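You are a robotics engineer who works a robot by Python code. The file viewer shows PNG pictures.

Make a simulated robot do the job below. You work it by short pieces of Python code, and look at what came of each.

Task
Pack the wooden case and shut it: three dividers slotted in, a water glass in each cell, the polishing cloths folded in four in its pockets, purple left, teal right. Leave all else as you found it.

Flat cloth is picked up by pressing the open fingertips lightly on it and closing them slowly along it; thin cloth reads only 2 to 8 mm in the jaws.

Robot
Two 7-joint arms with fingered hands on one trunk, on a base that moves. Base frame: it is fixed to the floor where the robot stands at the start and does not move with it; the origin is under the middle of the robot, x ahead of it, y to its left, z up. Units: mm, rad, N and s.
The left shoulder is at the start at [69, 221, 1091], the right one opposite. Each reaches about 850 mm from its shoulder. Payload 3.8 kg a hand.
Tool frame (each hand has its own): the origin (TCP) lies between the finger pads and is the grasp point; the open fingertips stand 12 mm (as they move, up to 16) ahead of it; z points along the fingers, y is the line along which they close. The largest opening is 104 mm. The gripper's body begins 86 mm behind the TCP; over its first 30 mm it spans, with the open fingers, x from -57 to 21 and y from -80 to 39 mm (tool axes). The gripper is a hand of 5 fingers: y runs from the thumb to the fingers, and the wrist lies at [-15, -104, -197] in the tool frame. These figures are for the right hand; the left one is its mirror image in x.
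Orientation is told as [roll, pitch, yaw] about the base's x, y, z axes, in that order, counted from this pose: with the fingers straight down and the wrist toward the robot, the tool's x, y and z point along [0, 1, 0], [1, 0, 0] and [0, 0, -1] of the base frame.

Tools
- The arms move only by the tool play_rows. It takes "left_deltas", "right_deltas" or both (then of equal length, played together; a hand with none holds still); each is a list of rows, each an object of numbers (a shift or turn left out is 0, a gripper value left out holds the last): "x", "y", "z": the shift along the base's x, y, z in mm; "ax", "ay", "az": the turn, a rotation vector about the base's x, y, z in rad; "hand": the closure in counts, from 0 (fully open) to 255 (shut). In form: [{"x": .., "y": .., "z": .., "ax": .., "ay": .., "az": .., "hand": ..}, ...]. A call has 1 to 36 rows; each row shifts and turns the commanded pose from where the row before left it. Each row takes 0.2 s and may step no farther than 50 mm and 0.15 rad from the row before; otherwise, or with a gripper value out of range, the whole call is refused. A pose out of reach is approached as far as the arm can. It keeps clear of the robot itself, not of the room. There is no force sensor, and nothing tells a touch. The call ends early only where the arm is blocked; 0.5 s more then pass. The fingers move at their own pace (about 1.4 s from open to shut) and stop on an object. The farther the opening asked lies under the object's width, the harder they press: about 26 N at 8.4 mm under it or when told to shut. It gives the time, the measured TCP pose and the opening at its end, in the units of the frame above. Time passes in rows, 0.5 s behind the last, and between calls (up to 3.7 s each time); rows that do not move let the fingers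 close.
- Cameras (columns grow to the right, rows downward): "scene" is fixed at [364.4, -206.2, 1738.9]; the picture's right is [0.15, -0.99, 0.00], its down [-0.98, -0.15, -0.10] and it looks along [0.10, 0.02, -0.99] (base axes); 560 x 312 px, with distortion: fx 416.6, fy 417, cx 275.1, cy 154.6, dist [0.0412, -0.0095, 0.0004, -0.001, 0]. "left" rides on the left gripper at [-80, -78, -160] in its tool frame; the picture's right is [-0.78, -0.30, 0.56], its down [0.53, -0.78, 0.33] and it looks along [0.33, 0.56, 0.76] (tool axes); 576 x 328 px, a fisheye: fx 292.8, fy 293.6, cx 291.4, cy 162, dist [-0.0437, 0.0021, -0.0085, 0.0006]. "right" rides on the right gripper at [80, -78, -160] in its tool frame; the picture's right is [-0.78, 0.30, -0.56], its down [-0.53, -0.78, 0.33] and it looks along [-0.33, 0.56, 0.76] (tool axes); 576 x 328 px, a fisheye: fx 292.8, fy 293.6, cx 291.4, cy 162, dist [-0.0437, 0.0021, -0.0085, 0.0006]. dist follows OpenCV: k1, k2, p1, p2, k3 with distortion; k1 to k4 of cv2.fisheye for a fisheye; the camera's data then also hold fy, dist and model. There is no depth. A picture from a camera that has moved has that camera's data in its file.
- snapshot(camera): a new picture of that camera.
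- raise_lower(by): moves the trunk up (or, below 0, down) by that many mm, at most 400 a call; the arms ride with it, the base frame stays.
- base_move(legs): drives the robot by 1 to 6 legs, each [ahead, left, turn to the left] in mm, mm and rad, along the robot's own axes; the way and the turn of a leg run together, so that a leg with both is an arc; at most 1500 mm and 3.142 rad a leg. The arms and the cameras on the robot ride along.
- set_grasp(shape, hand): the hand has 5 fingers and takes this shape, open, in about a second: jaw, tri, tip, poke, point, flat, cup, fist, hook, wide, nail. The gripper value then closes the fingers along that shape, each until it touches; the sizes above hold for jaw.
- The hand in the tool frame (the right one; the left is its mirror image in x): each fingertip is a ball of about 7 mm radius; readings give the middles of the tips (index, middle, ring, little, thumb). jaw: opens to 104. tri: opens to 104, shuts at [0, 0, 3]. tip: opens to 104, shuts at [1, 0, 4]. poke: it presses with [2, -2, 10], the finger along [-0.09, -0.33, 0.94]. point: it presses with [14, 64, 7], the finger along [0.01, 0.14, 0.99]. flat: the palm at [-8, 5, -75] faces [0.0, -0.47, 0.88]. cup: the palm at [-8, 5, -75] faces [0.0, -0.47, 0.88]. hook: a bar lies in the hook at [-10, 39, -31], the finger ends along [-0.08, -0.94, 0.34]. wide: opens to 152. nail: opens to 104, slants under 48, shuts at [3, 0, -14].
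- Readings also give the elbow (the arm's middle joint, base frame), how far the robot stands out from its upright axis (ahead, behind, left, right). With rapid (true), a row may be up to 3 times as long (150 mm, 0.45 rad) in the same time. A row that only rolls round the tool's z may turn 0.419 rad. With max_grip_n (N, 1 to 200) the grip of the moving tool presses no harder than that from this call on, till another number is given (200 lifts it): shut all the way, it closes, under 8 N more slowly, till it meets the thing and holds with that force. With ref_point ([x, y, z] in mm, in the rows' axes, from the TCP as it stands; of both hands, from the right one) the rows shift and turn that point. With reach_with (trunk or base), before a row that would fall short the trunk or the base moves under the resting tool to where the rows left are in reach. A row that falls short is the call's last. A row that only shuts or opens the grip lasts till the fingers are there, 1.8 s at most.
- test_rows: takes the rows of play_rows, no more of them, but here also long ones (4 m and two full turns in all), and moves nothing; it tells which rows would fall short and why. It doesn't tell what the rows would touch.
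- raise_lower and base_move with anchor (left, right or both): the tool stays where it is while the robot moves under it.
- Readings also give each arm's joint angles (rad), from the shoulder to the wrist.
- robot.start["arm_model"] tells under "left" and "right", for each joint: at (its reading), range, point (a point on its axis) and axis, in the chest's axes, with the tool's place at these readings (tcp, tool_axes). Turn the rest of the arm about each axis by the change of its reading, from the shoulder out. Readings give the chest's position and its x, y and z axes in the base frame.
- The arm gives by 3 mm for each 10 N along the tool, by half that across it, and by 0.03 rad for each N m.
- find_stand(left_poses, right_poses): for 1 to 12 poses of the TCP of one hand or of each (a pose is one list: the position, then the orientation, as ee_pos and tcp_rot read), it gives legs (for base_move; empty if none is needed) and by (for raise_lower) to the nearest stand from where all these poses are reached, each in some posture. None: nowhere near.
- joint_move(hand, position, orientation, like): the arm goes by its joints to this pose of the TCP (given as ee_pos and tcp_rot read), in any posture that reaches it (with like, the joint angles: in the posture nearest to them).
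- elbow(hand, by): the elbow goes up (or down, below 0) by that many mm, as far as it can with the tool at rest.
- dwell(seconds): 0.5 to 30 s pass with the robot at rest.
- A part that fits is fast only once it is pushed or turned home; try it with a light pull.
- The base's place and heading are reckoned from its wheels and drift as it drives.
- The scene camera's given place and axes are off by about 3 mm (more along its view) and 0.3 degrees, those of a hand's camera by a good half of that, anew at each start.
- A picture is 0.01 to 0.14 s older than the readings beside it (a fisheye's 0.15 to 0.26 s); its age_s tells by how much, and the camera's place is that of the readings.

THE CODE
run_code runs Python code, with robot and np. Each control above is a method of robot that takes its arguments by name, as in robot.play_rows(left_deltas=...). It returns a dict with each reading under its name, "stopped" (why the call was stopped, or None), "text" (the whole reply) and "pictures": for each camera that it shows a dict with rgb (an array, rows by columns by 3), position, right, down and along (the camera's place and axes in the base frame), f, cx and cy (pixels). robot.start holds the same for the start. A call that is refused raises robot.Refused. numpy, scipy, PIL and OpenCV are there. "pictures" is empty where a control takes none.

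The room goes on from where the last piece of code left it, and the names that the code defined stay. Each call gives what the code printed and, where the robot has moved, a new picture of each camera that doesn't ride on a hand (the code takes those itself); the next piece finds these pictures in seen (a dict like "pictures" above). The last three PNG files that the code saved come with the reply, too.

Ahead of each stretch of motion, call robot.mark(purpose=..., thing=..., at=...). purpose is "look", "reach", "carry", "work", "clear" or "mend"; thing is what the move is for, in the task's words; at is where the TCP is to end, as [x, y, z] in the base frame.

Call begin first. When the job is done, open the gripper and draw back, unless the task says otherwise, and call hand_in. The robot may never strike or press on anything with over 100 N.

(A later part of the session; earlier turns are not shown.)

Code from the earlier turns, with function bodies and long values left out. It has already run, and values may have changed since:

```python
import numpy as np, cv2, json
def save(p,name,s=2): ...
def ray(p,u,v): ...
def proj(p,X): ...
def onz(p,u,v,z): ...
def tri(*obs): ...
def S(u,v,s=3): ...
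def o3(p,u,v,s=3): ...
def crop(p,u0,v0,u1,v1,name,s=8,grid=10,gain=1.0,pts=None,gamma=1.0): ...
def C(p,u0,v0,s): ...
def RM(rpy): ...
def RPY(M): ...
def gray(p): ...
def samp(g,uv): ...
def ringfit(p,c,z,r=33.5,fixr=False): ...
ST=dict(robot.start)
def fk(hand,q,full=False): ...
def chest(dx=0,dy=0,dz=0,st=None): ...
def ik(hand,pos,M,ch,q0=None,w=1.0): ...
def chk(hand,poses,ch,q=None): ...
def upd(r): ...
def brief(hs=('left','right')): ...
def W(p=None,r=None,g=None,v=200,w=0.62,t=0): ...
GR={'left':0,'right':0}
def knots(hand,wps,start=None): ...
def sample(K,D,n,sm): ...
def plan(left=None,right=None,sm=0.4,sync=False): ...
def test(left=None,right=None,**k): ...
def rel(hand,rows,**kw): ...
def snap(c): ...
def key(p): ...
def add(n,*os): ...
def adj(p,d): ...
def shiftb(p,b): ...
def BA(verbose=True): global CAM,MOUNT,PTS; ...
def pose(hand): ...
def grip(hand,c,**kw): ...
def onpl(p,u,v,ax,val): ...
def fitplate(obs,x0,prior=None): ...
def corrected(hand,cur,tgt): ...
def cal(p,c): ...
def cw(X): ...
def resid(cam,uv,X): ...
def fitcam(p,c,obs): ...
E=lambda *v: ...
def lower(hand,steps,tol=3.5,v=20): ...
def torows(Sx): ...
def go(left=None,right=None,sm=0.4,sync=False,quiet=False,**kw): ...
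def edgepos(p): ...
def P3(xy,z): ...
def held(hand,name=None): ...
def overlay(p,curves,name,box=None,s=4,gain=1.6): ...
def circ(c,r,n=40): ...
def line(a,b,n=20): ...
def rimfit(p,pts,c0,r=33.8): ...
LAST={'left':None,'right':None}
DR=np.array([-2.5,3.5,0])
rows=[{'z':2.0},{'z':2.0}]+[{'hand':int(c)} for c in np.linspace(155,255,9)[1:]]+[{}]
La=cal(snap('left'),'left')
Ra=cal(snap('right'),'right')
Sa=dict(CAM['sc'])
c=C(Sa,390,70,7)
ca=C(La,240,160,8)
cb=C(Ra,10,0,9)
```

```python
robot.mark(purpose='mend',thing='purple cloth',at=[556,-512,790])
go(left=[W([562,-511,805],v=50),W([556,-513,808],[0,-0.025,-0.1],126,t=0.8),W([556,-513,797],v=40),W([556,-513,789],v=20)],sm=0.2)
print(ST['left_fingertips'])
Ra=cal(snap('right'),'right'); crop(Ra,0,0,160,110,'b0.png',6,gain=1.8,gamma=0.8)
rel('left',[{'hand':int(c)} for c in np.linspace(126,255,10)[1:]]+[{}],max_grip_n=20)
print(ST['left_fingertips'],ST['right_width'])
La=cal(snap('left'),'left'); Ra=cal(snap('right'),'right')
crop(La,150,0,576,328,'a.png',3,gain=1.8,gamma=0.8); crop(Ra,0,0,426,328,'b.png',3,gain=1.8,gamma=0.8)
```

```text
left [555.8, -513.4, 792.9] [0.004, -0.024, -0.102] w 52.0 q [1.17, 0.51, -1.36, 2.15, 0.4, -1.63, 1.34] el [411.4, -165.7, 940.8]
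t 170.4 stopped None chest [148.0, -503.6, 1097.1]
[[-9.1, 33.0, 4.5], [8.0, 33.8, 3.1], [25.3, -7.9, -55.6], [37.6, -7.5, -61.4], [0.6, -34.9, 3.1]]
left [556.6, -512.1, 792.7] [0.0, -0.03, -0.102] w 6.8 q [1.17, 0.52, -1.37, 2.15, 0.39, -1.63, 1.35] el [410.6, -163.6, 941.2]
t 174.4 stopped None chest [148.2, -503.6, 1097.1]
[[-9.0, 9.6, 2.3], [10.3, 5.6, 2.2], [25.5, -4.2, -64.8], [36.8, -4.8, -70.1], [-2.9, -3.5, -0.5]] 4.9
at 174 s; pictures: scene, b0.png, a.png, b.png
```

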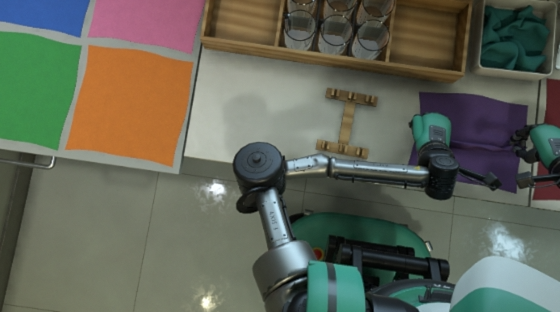

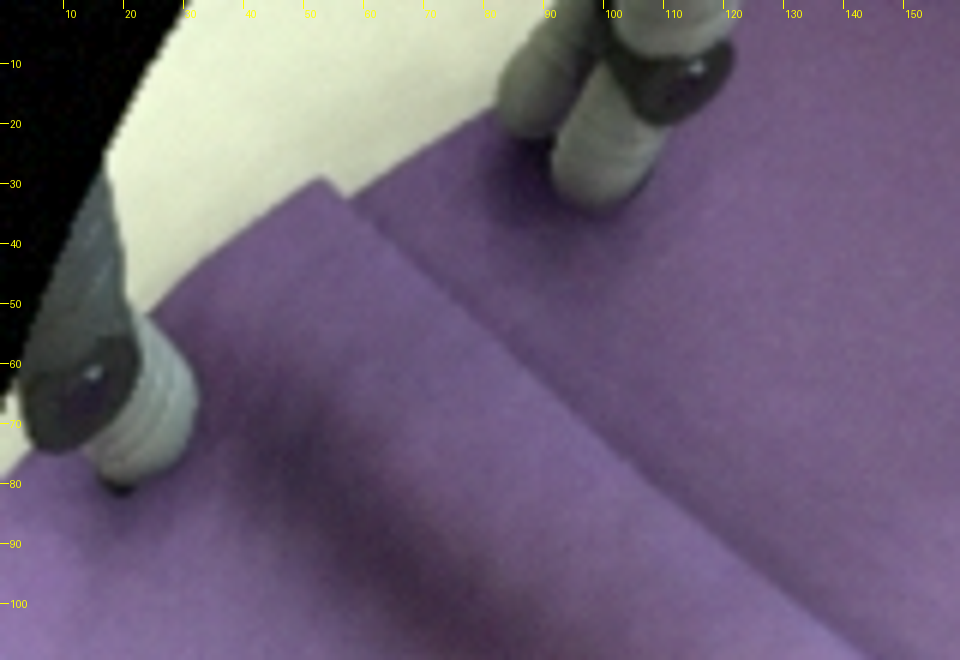

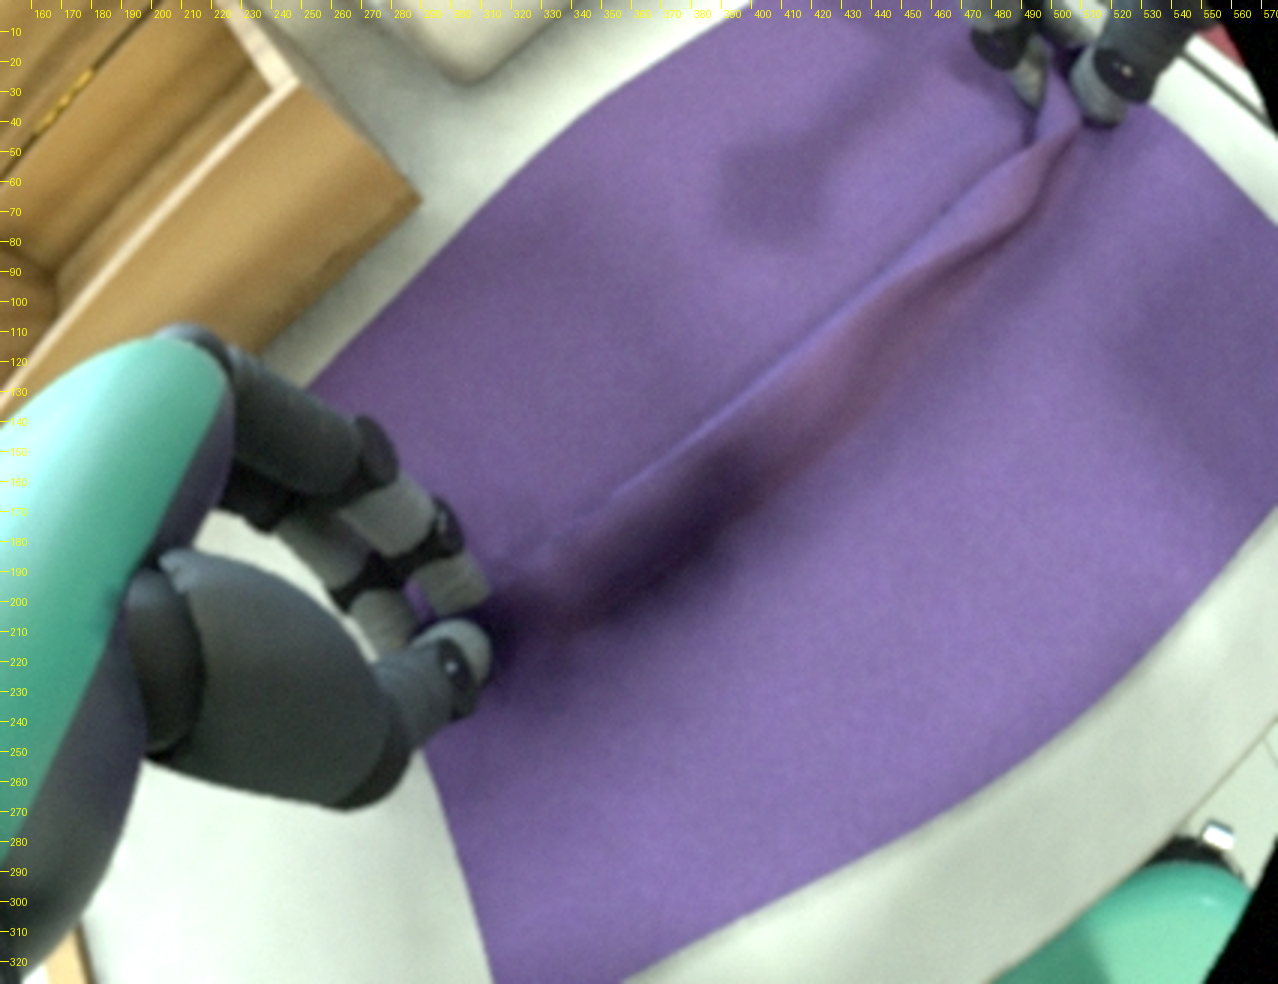

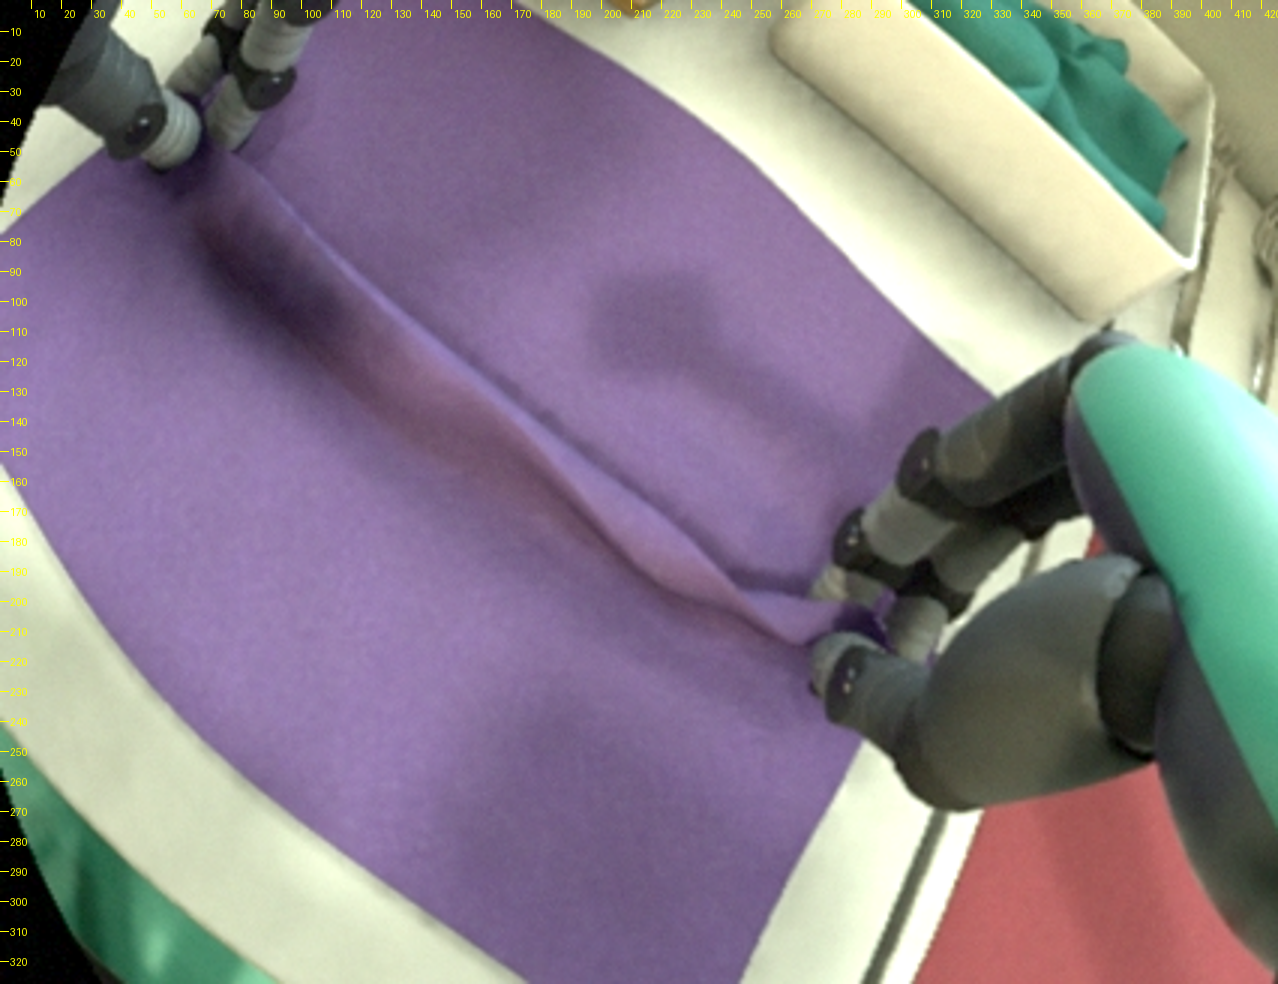

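```python
Sa=dict(CAM['sc']); Sa['rgb']=seen['scene']['rgb']
crop(Sa,390,70,560,215,'s0.png',7,gain=1.6,gamma=0.8)
LAST['left']=None; LAST['right']=None
robot.mark(purpose='work',thing='purple cloth',at=[600,-510,915])
go(left=[W([557,-512,830],v=70),W([562,-511,890],[0,0,-0.1],v=110),W([590,-510,915],v=110),W(t=0.4)],
   right=[W([562,-720,830],v=70),W([562,-721,890],v=110),W([590,-722,915],v=110),W(t=0.4)],sync=True)
La=cal(snap('left'),'left'); Ra=cal(snap('right'),'right')
crop(La,0,0,576,328,'a.png',3,gain=1.8,gamma=0.8); crop(Ra,0,0,576,328,'b.png',3,gain=1.8,gamma=0.8)
```

```text
left [588.3, -511.6, 913.1] [0.003, 0.008, -0.099] w 0.0 q [1.35, 0.43, -1.12, 2.09, 0.69, -1.81, 1.21] el [445.8, -180.3, 989.6]
right [587.8, -721.1, 912.9] [0.005, 0.003, 0.104] w 4.7 q [0.78, 1.1, -0.42, 2.34, 0.94, -1.53, 0.77] el [287.3, -977.5, 986.5]
t 177.4 stopped None chest [148.5, -503.4, 1099.8]
at 178 s; pictures: scene, s0.png, a.png, b.png
```

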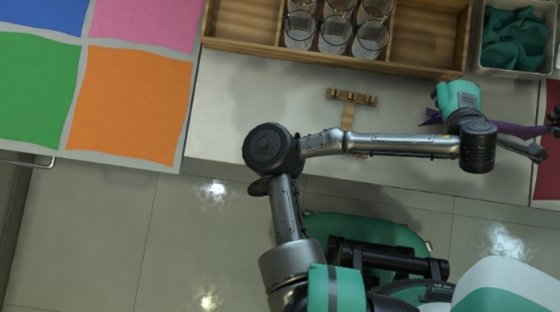

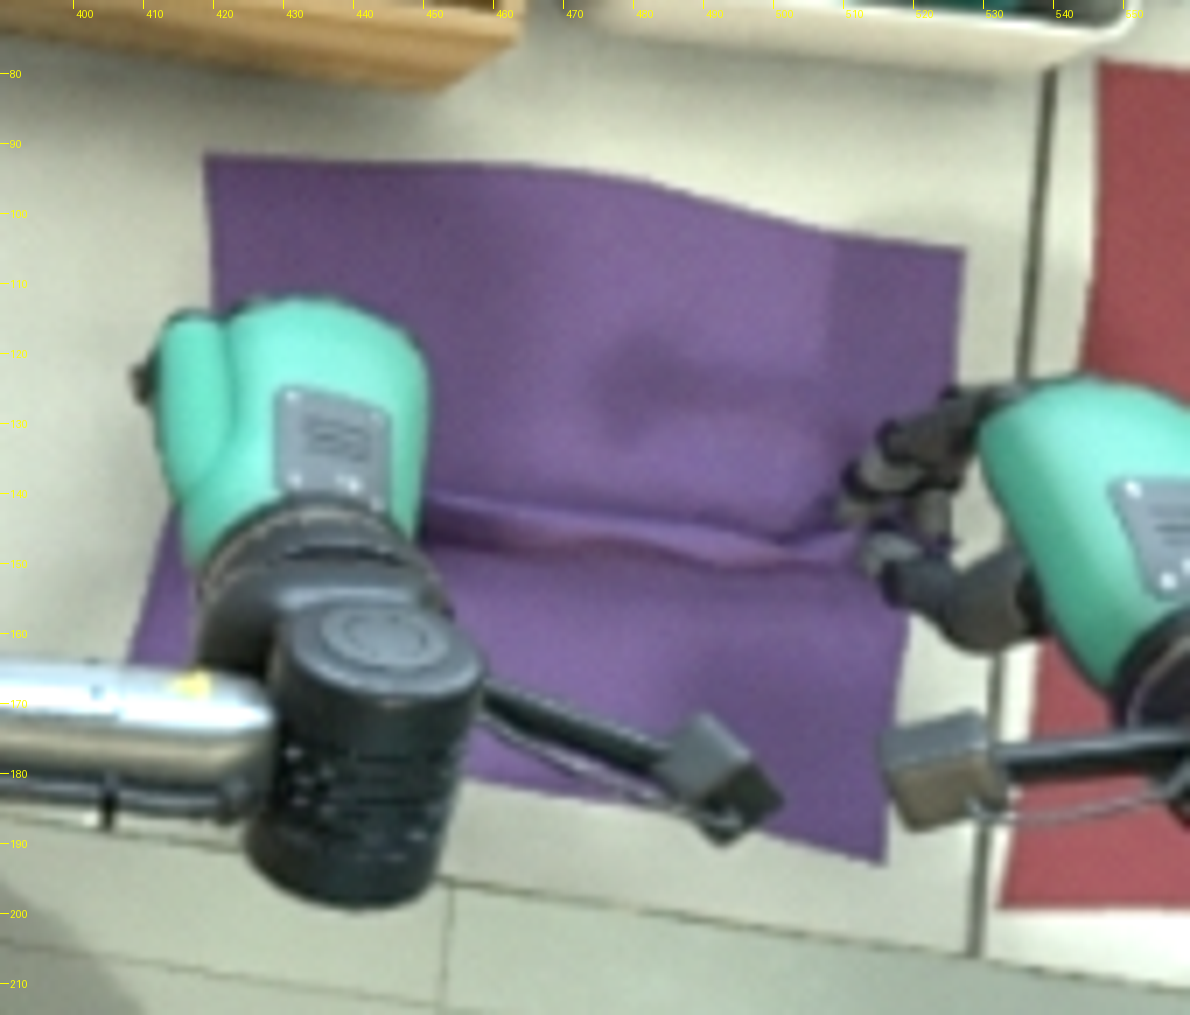

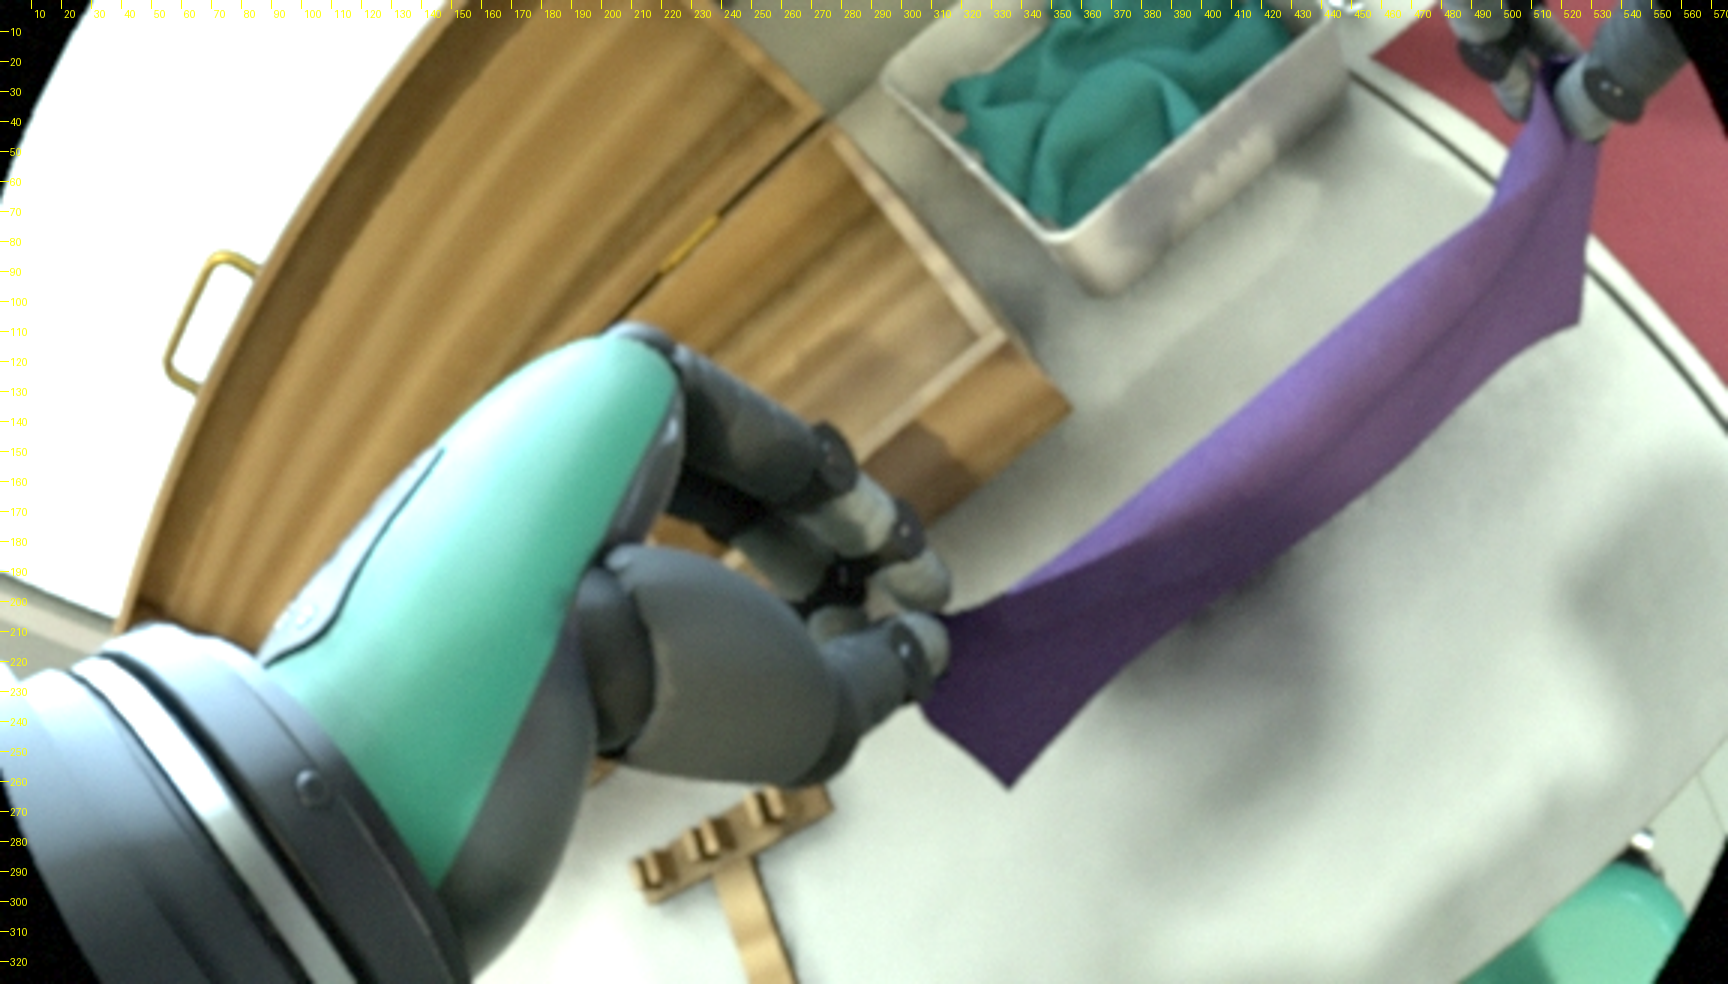

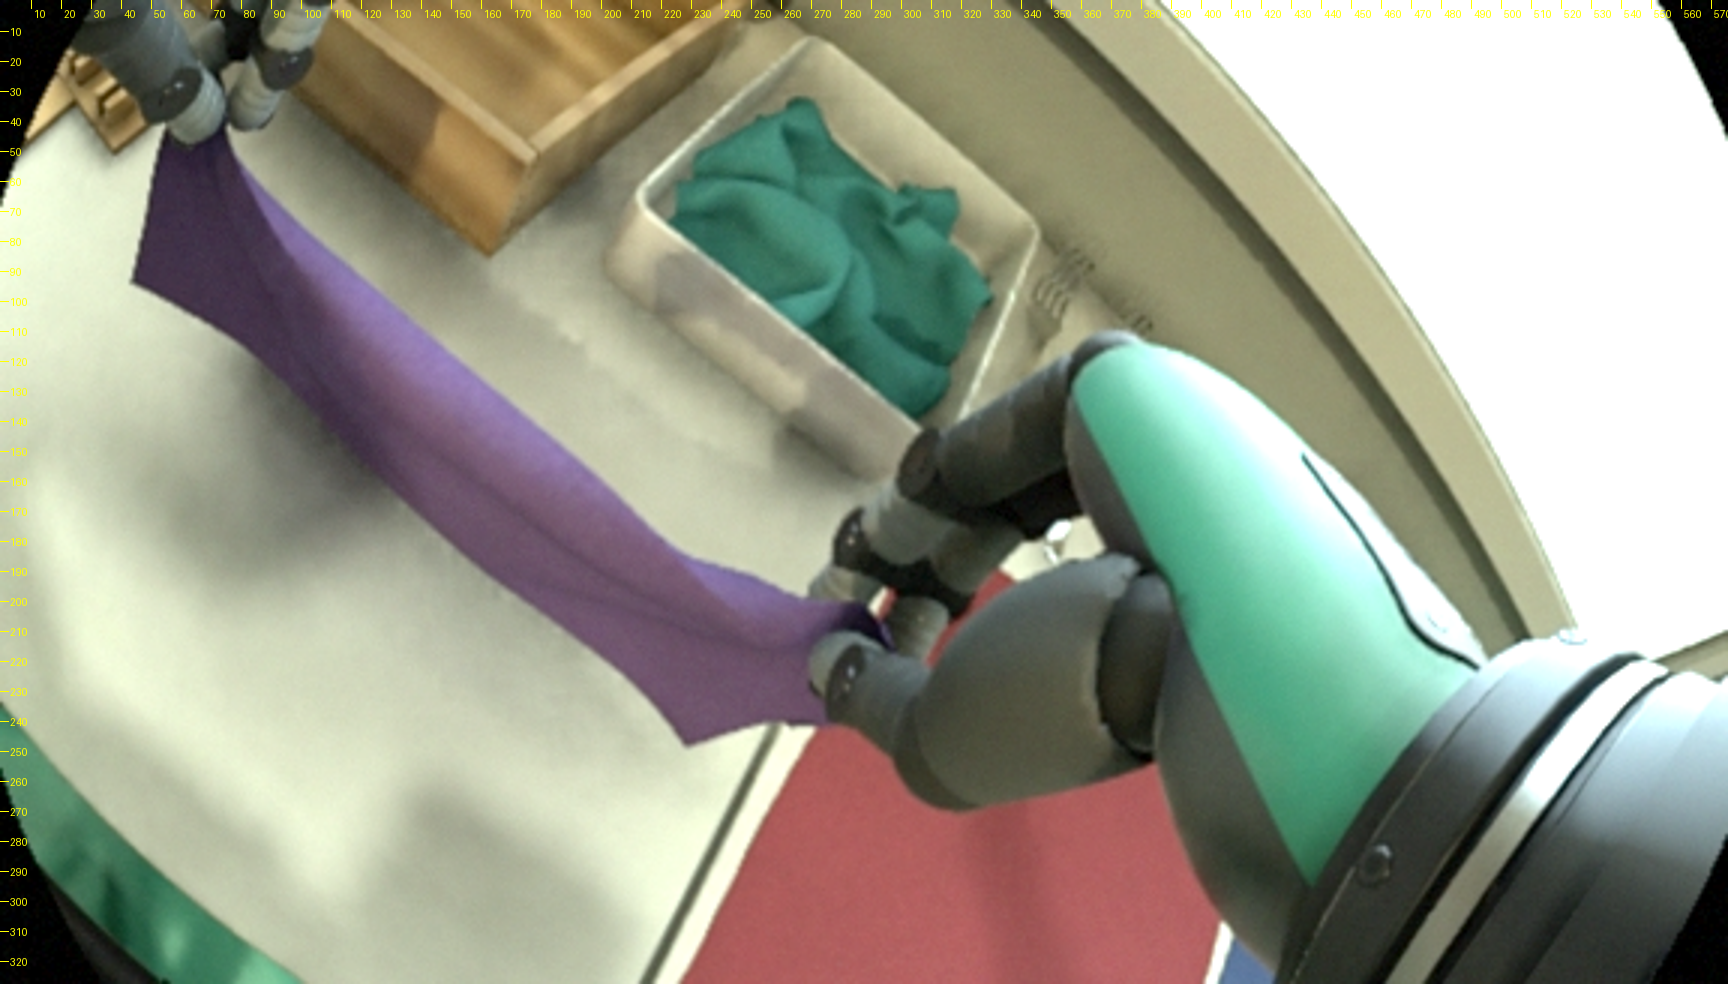

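```python
print('NL',tri(o3(La,1008,790),o3(Ra,132,283)))
print('NR',tri(o3(La,1580,322),o3(Ra,687,747)))
print('top kink',tri(o3(La,1490,205),o3(Ra,690,555)))
print(ST['left_fingertips'],ST['right_fingertips'])
Sa=dict(CAM['sc']); Sa['rgb']=seen['scene']['rgb']
crop(Sa,390,70,560,215,'s.png',7,gain=1.6,gamma=0.8)
crop(Ra,10,0,130,110,'b.png',8,gain=1.8,gamma=0.7)
crop(La,250,160,370,280,'a.png',8,gain=1.8,gamma=0.7)
```

```text
NL (array([ 572. , -480.6,  813.5]), [0.1, 0.1])
NR (array([ 579.9, -734.4,  790.9]), [0.4, 0.4])
top kink (array([ 585. , -680.3,  903.3]), [1.1, 1.1])
[[-9.7, 9.9, 4.5], [8.2, 0.9, 0.9], [25.5, -4.2, -64.8], [36.8, -4.8, -70.1], [-4.3, -3.0, 2.2]] [[7.9, 8.9, 4.1], [-10.2, 5.9, 2.4], [-25.8, -4.2, -64.7], [-36.9, -5.6, -71.0], [2.6, -5.3, 0.7]]
at 178 s; pictures: s.png, b.png, a.png
```

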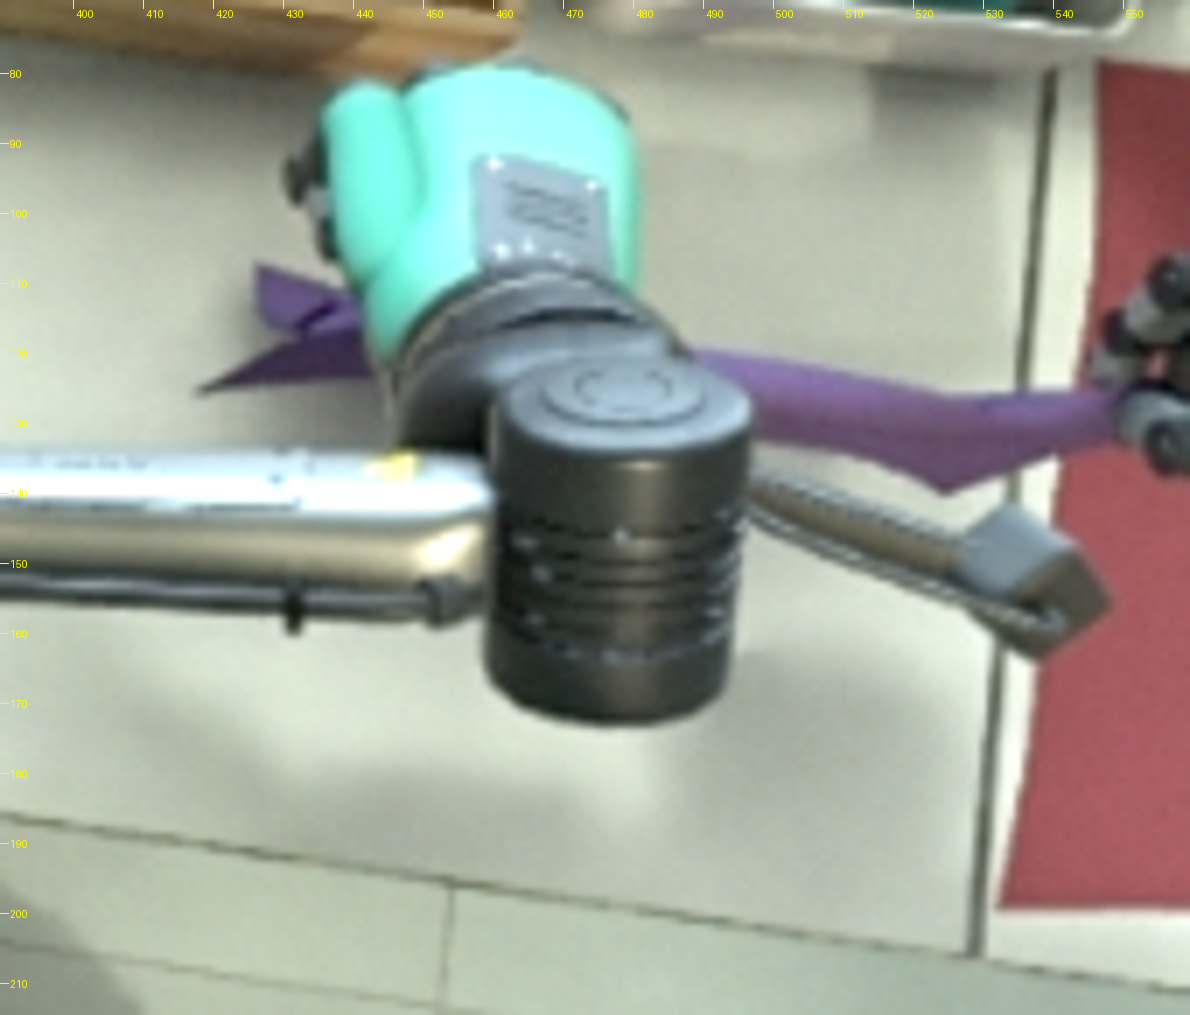

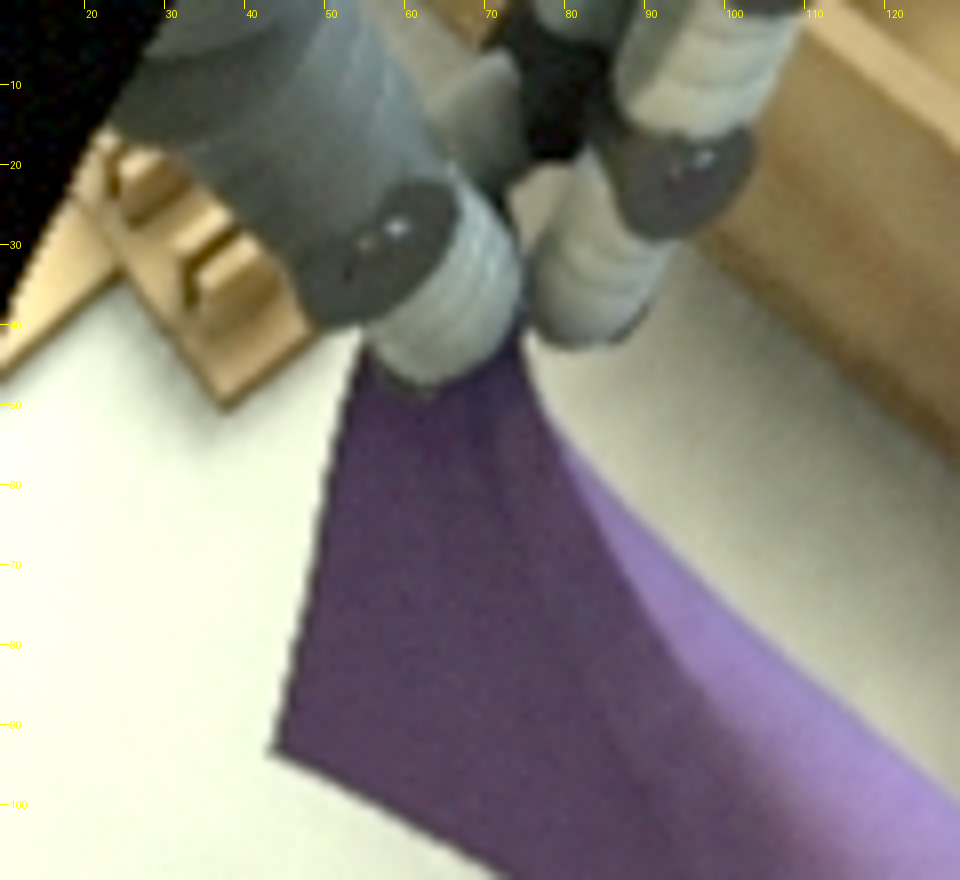

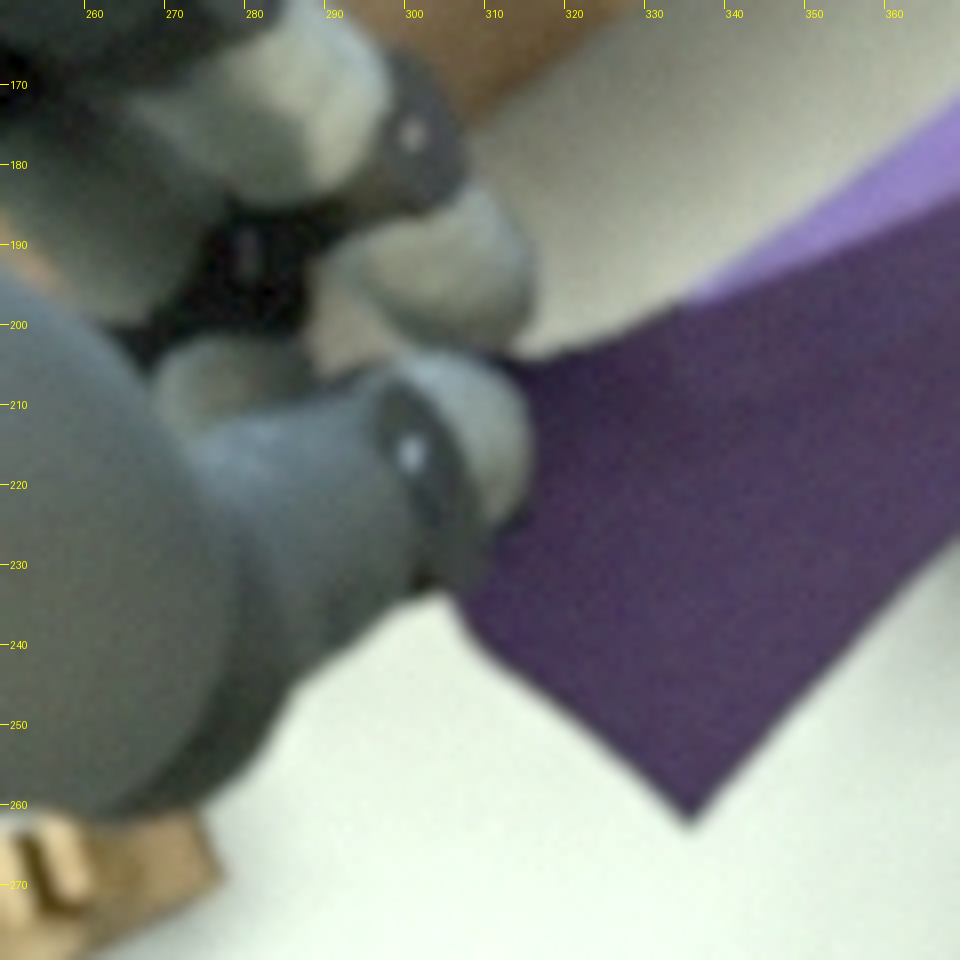

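```python
print([j['range'] for j in robot.start['arm_model']['left']['joints']] if 'joints' in robot.start['arm_model']['left'] else robot.start['arm_model']['left'])
for pt,yr in ((0.0,0.4),(0.15,0.25),(0.25,0.1)):
    print(pt,yr)
    test(left=[W([560,-513,945],[0,pt,-0.1]),W([505,-513,945]),W([540,-513,900]),W([520,-513,888]),W([610,-513,797])],
         right=[W([560,-720,955],[0,pt,yr]),W([505,-720,960]),W([535,-720,922]),W([520,-720,910]),W([635,-720,797],[0,pt,0.1])],sync=True)
```

```text
{'at': [1.53397, 0.28222, -1.06221, 2.01236, 0.80931, -2.0101, 1.32279], 'range': [[-1.15192, 2.96706], [-0.40143, 2.56563], [-2.56563, 2.56563], [0.03491, 2.51327], [-2.86234, 2.86234], [-2.00713, 2.00713], [-3.00197, 3.00197]], 'point': [[39.7, 152.2, 0.2], [39.7, 221.2, 0.2], [123.8, 245.6, -2.9], [327.7, 277.7, 4.0], [338.4, 182.5, 56.1], [299.5, -13.2, 155.8], [341.0, -13.2, 119.6]], 'axis': [[0.0, -1.0, 0.0001], [0.0367, 0.0001, 0.9993], [-0.9598, -0.2785, 0.0352], [0.1035, -0.4678, -0.8778], [0.1743, 0.8774, -0.447], [-0.6374, -0.2455, -0.7304], [-0.7534, 0.0, 0.6575]], 'slides': [False, False, False, False, False, False, False], 'tcp': [442.4, -28.2, -15.7], 'tool_axes': [[-0.0001, 1.0, -0.0001], [0.9786, 0.0001, 0.206], [0.206, 0.0, -0.9786]]}
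0.0 0.4
every row is in reach
left fingertips at the last pose, as now bent (base frame): [[618.0, -524.0, 790.0], [611.0, -504.0, 794.0], [608.0, -488.0, 860.0], [608.0, -476.0, 865.0], [606.0, -517.0, 793.0]]
right fingertips at the last pose, as now bent (base frame): [[643.0, -712.0, 791.0], [642.0, -730.0, 793.0], [633.0, -745.0, 860.0], [632.0, -758.0, 866.0], [628.0, -719.0, 794.0]]
0.15 0.25
every row is in reach
left fingertips at the last pose, as now bent (base frame): [[617.0, -524.0, 788.0], [611.0, -504.0, 793.0], [618.0, -489.0, 860.0], [619.0, -477.0, 865.0], [606.0, -517.0, 793.0]]
right fingertips at the last pose, as now bent (base frame): [[642.0, -712.0, 790.0], [641.0, -730.0, 792.0], [643.0, -745.0, 860.0], [643.0, -757.0, 866.0], [628.0, -719.0, 795.0]]
0.25 0.1
every row is in reach
left fingertips at the last pose, as now bent (base frame): [[617.0, -524.0, 787.0], [611.0, -504.0, 794.0], [624.0, -489.0, 859.0], [626.0, -478.0, 864.0], [606.0, -517.0, 794.0]]
right fingertips at the last pose, as now bent (base frame): [[642.0, -712.0, 789.0], [641.0, -730.0, 792.0], [649.0, -744.0, 859.0], [650.0, -756.0, 865.0], [628.0, -719.0, 795.0]]
at 178 s; pictures: scene
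```

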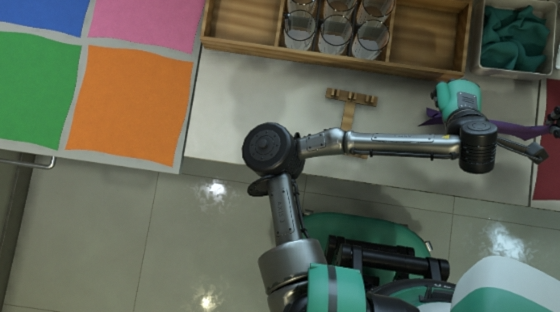

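```python
robot.mark(purpose='work',thing='purple cloth',at=[505,-513,952])
go(left=[W([570,-513,945],[0,0.08,-0.1],v=80),W([505,-513,952],[0,0.2,-0.1],v=90),W(t=0.4)],
   right=[W([570,-720,950],[0,0.08,0.12],v=80),W([505,-720,960],[0,0.2,0.15],v=90),W(t=0.4)],sync=True)
La=cal(snap('left'),'left'); Ra=cal(snap('right'),'right'); Sa=dict(CAM['sc']); Sa['rgb']=snap('scene')['rgb']
crop(La,0,0,576,328,'a.png',3,gain=1.8,gamma=0.8); crop(Ra,0,0,576,328,'b.png',3,gain=1.8,gamma=0.8); crop(Sa,390,70,560,215,'s.png',7,gain=1.6,gamma=0.8)
```

```text
left [505.7, -513.5, 949.0] [0.001, 0.199, -0.093] w 0.0 q [1.73, 0.47, -1.3, 2.18, 1.22, -1.8, 1.51] el [459.8, -175.9, 1085.8]
right [503.4, -720.5, 955.5] [-0.01, 0.201, 0.148] w 4.6 q [0.92, 1.18, -0.36, 2.45, 1.31, -1.77, 0.84] el [286.3, -992.2, 1020.1]
t 180.0 stopped None chest [148.6, -503.4, 1099.4]
at 180 s; pictures: scene, a.png, b.png, s.png
```

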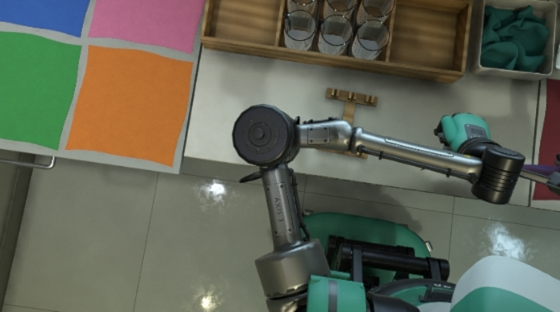

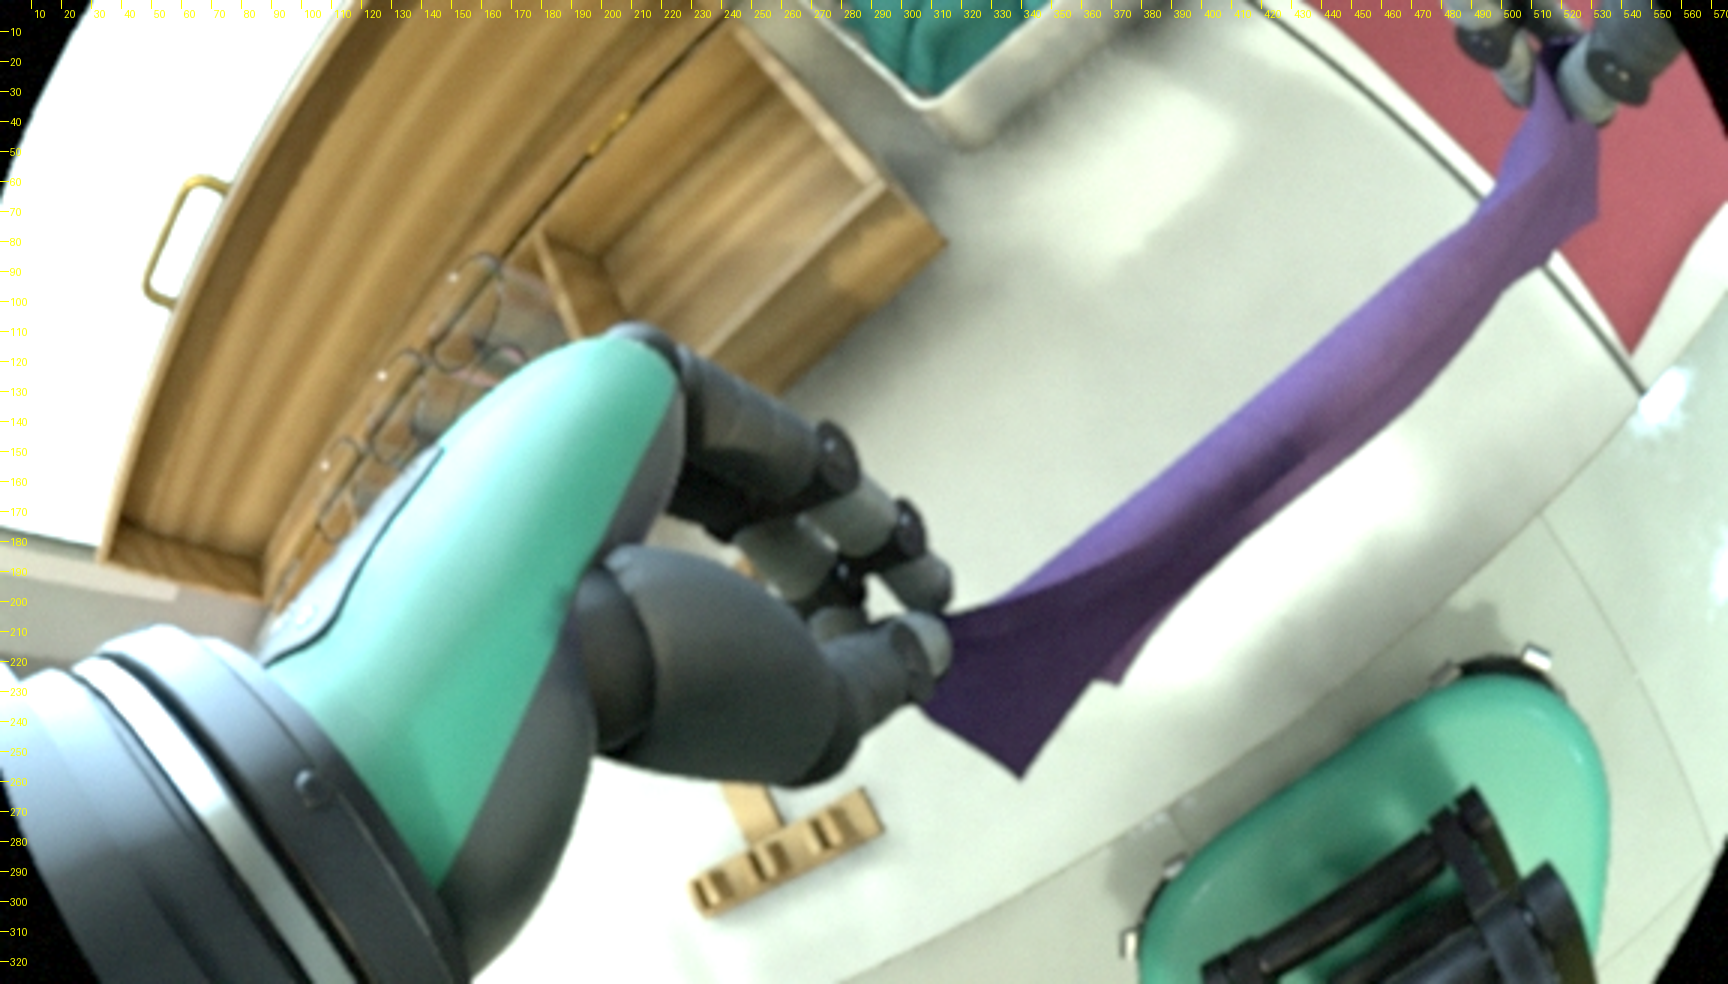

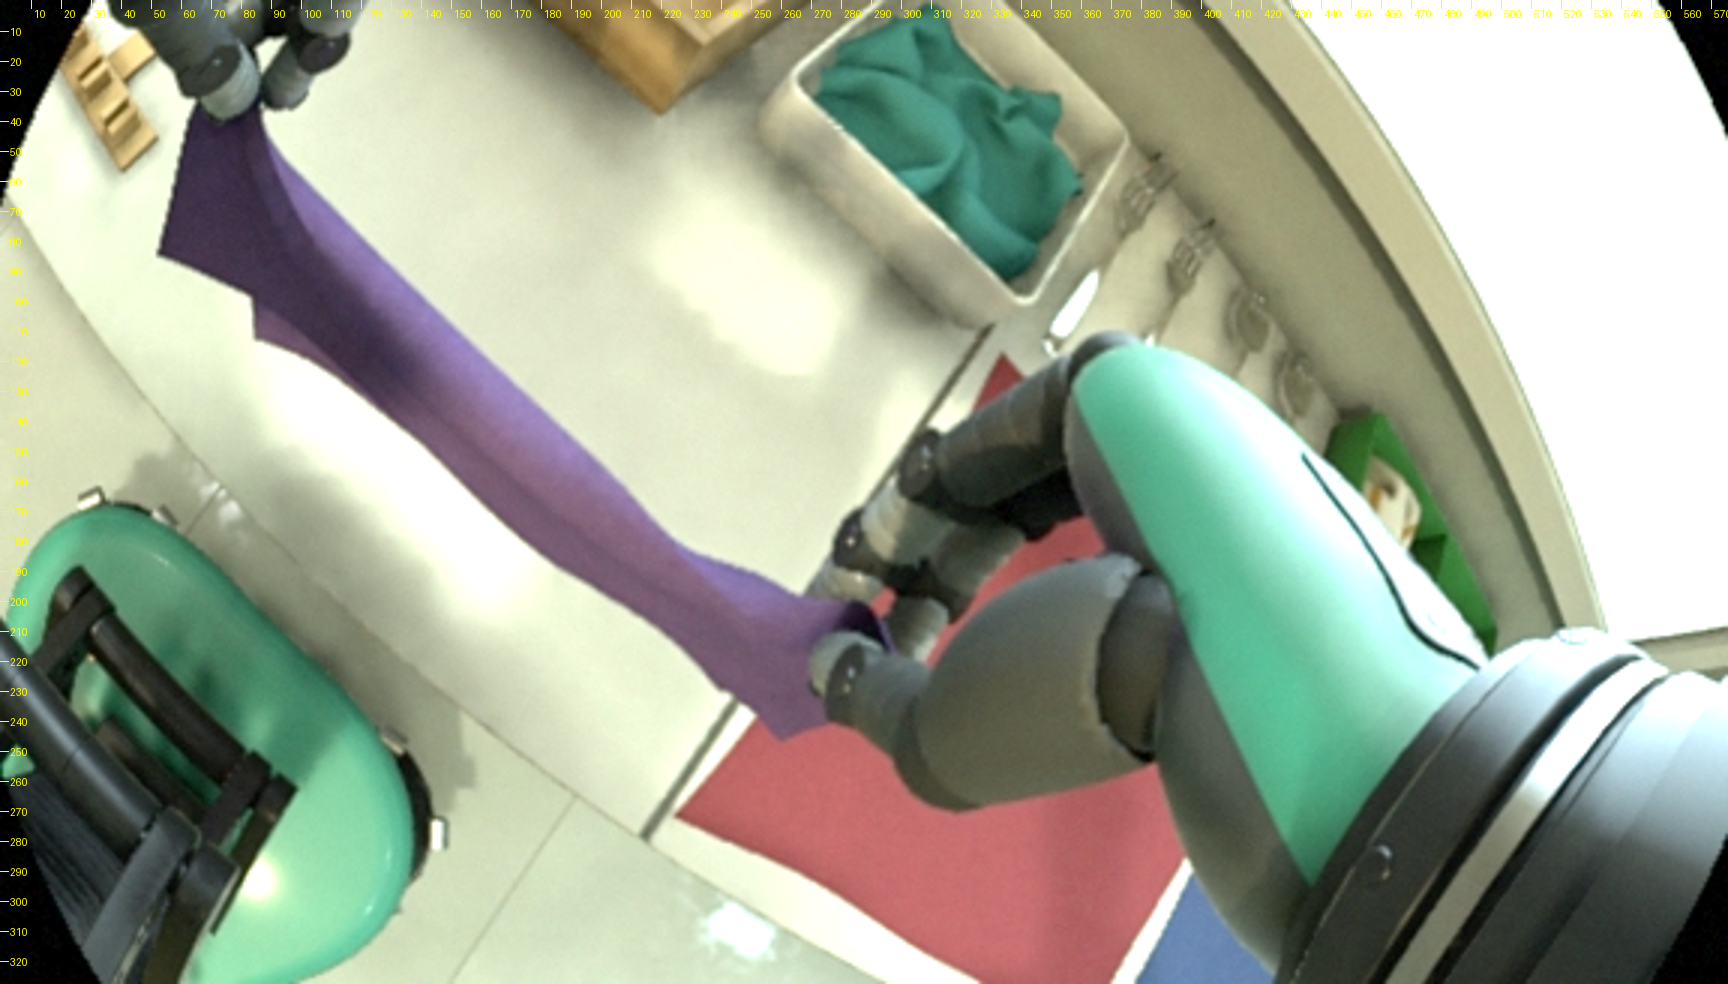

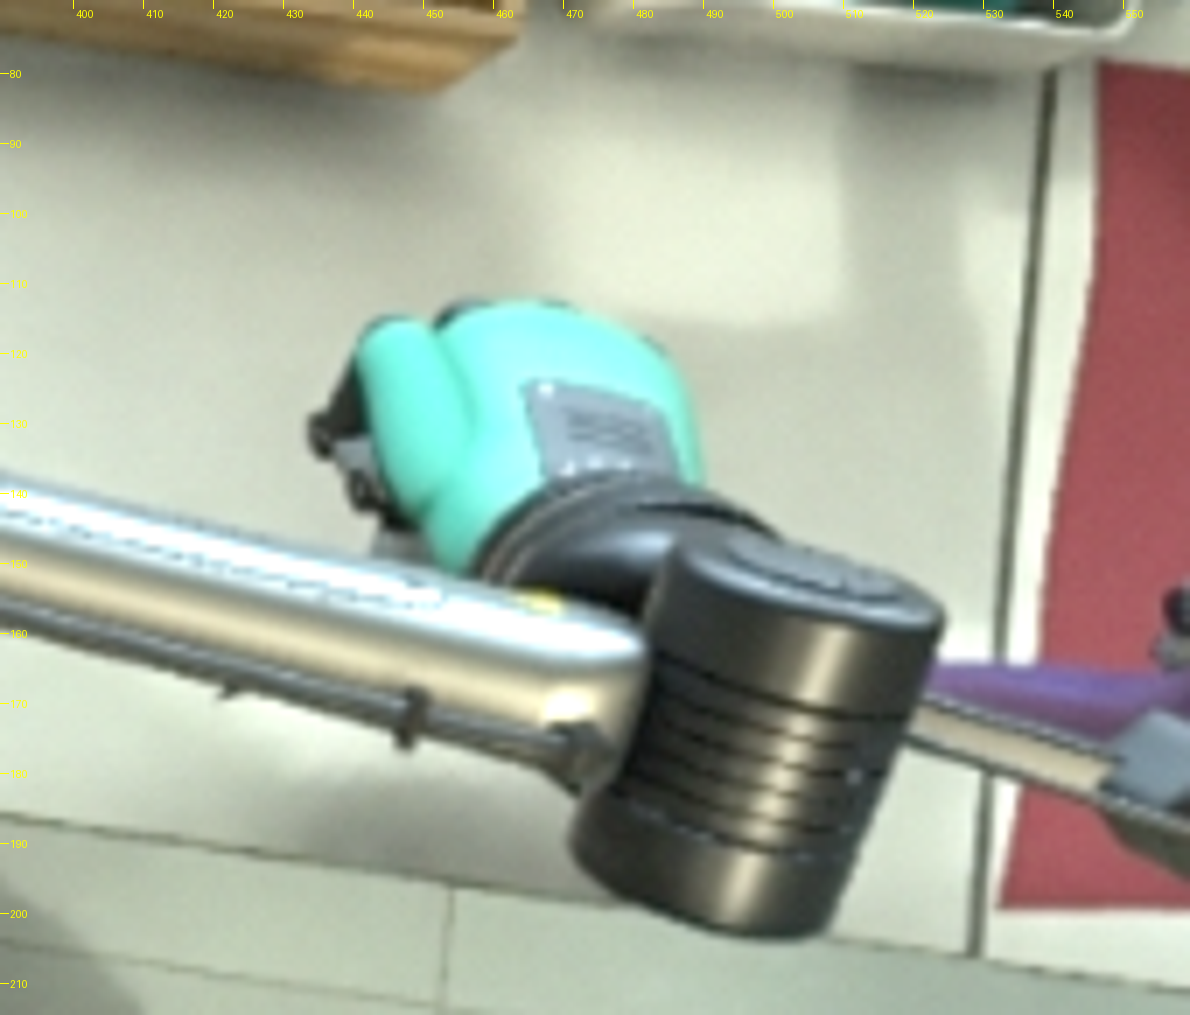

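```python
print('NL',tri(o3(La,1021,780),o3(Ra,158,255)))
print('FL',tri(o3(La,1118,685),o3(Ra,256,340)))
print('NR',tri(o3(La,1598,218),o3(Ra,781,741)))
print('FR?',tri(o3(La,1540,268),o3(Ra,720,690)))
crop(La,470,0,576,120,'a.png',8,gain=1.6,gamma=0.8); crop(Ra,200,170,320,270,'b.png',8,gain=1.6,gamma=0.8)
```

```text
NL (array([ 470. , -484.1,  848.6]), [0.0, 0.0])
FL (array([ 483.5, -514.8,  787.6]), [0.4, 0.4])
NR (array([ 492.4, -764.6,  841.1]), [1.0, 1.0])
FR? (array([ 499.6, -745.6,  808.5]), [0.6, 0.6])
at 180 s; pictures: a.png, b.png
```

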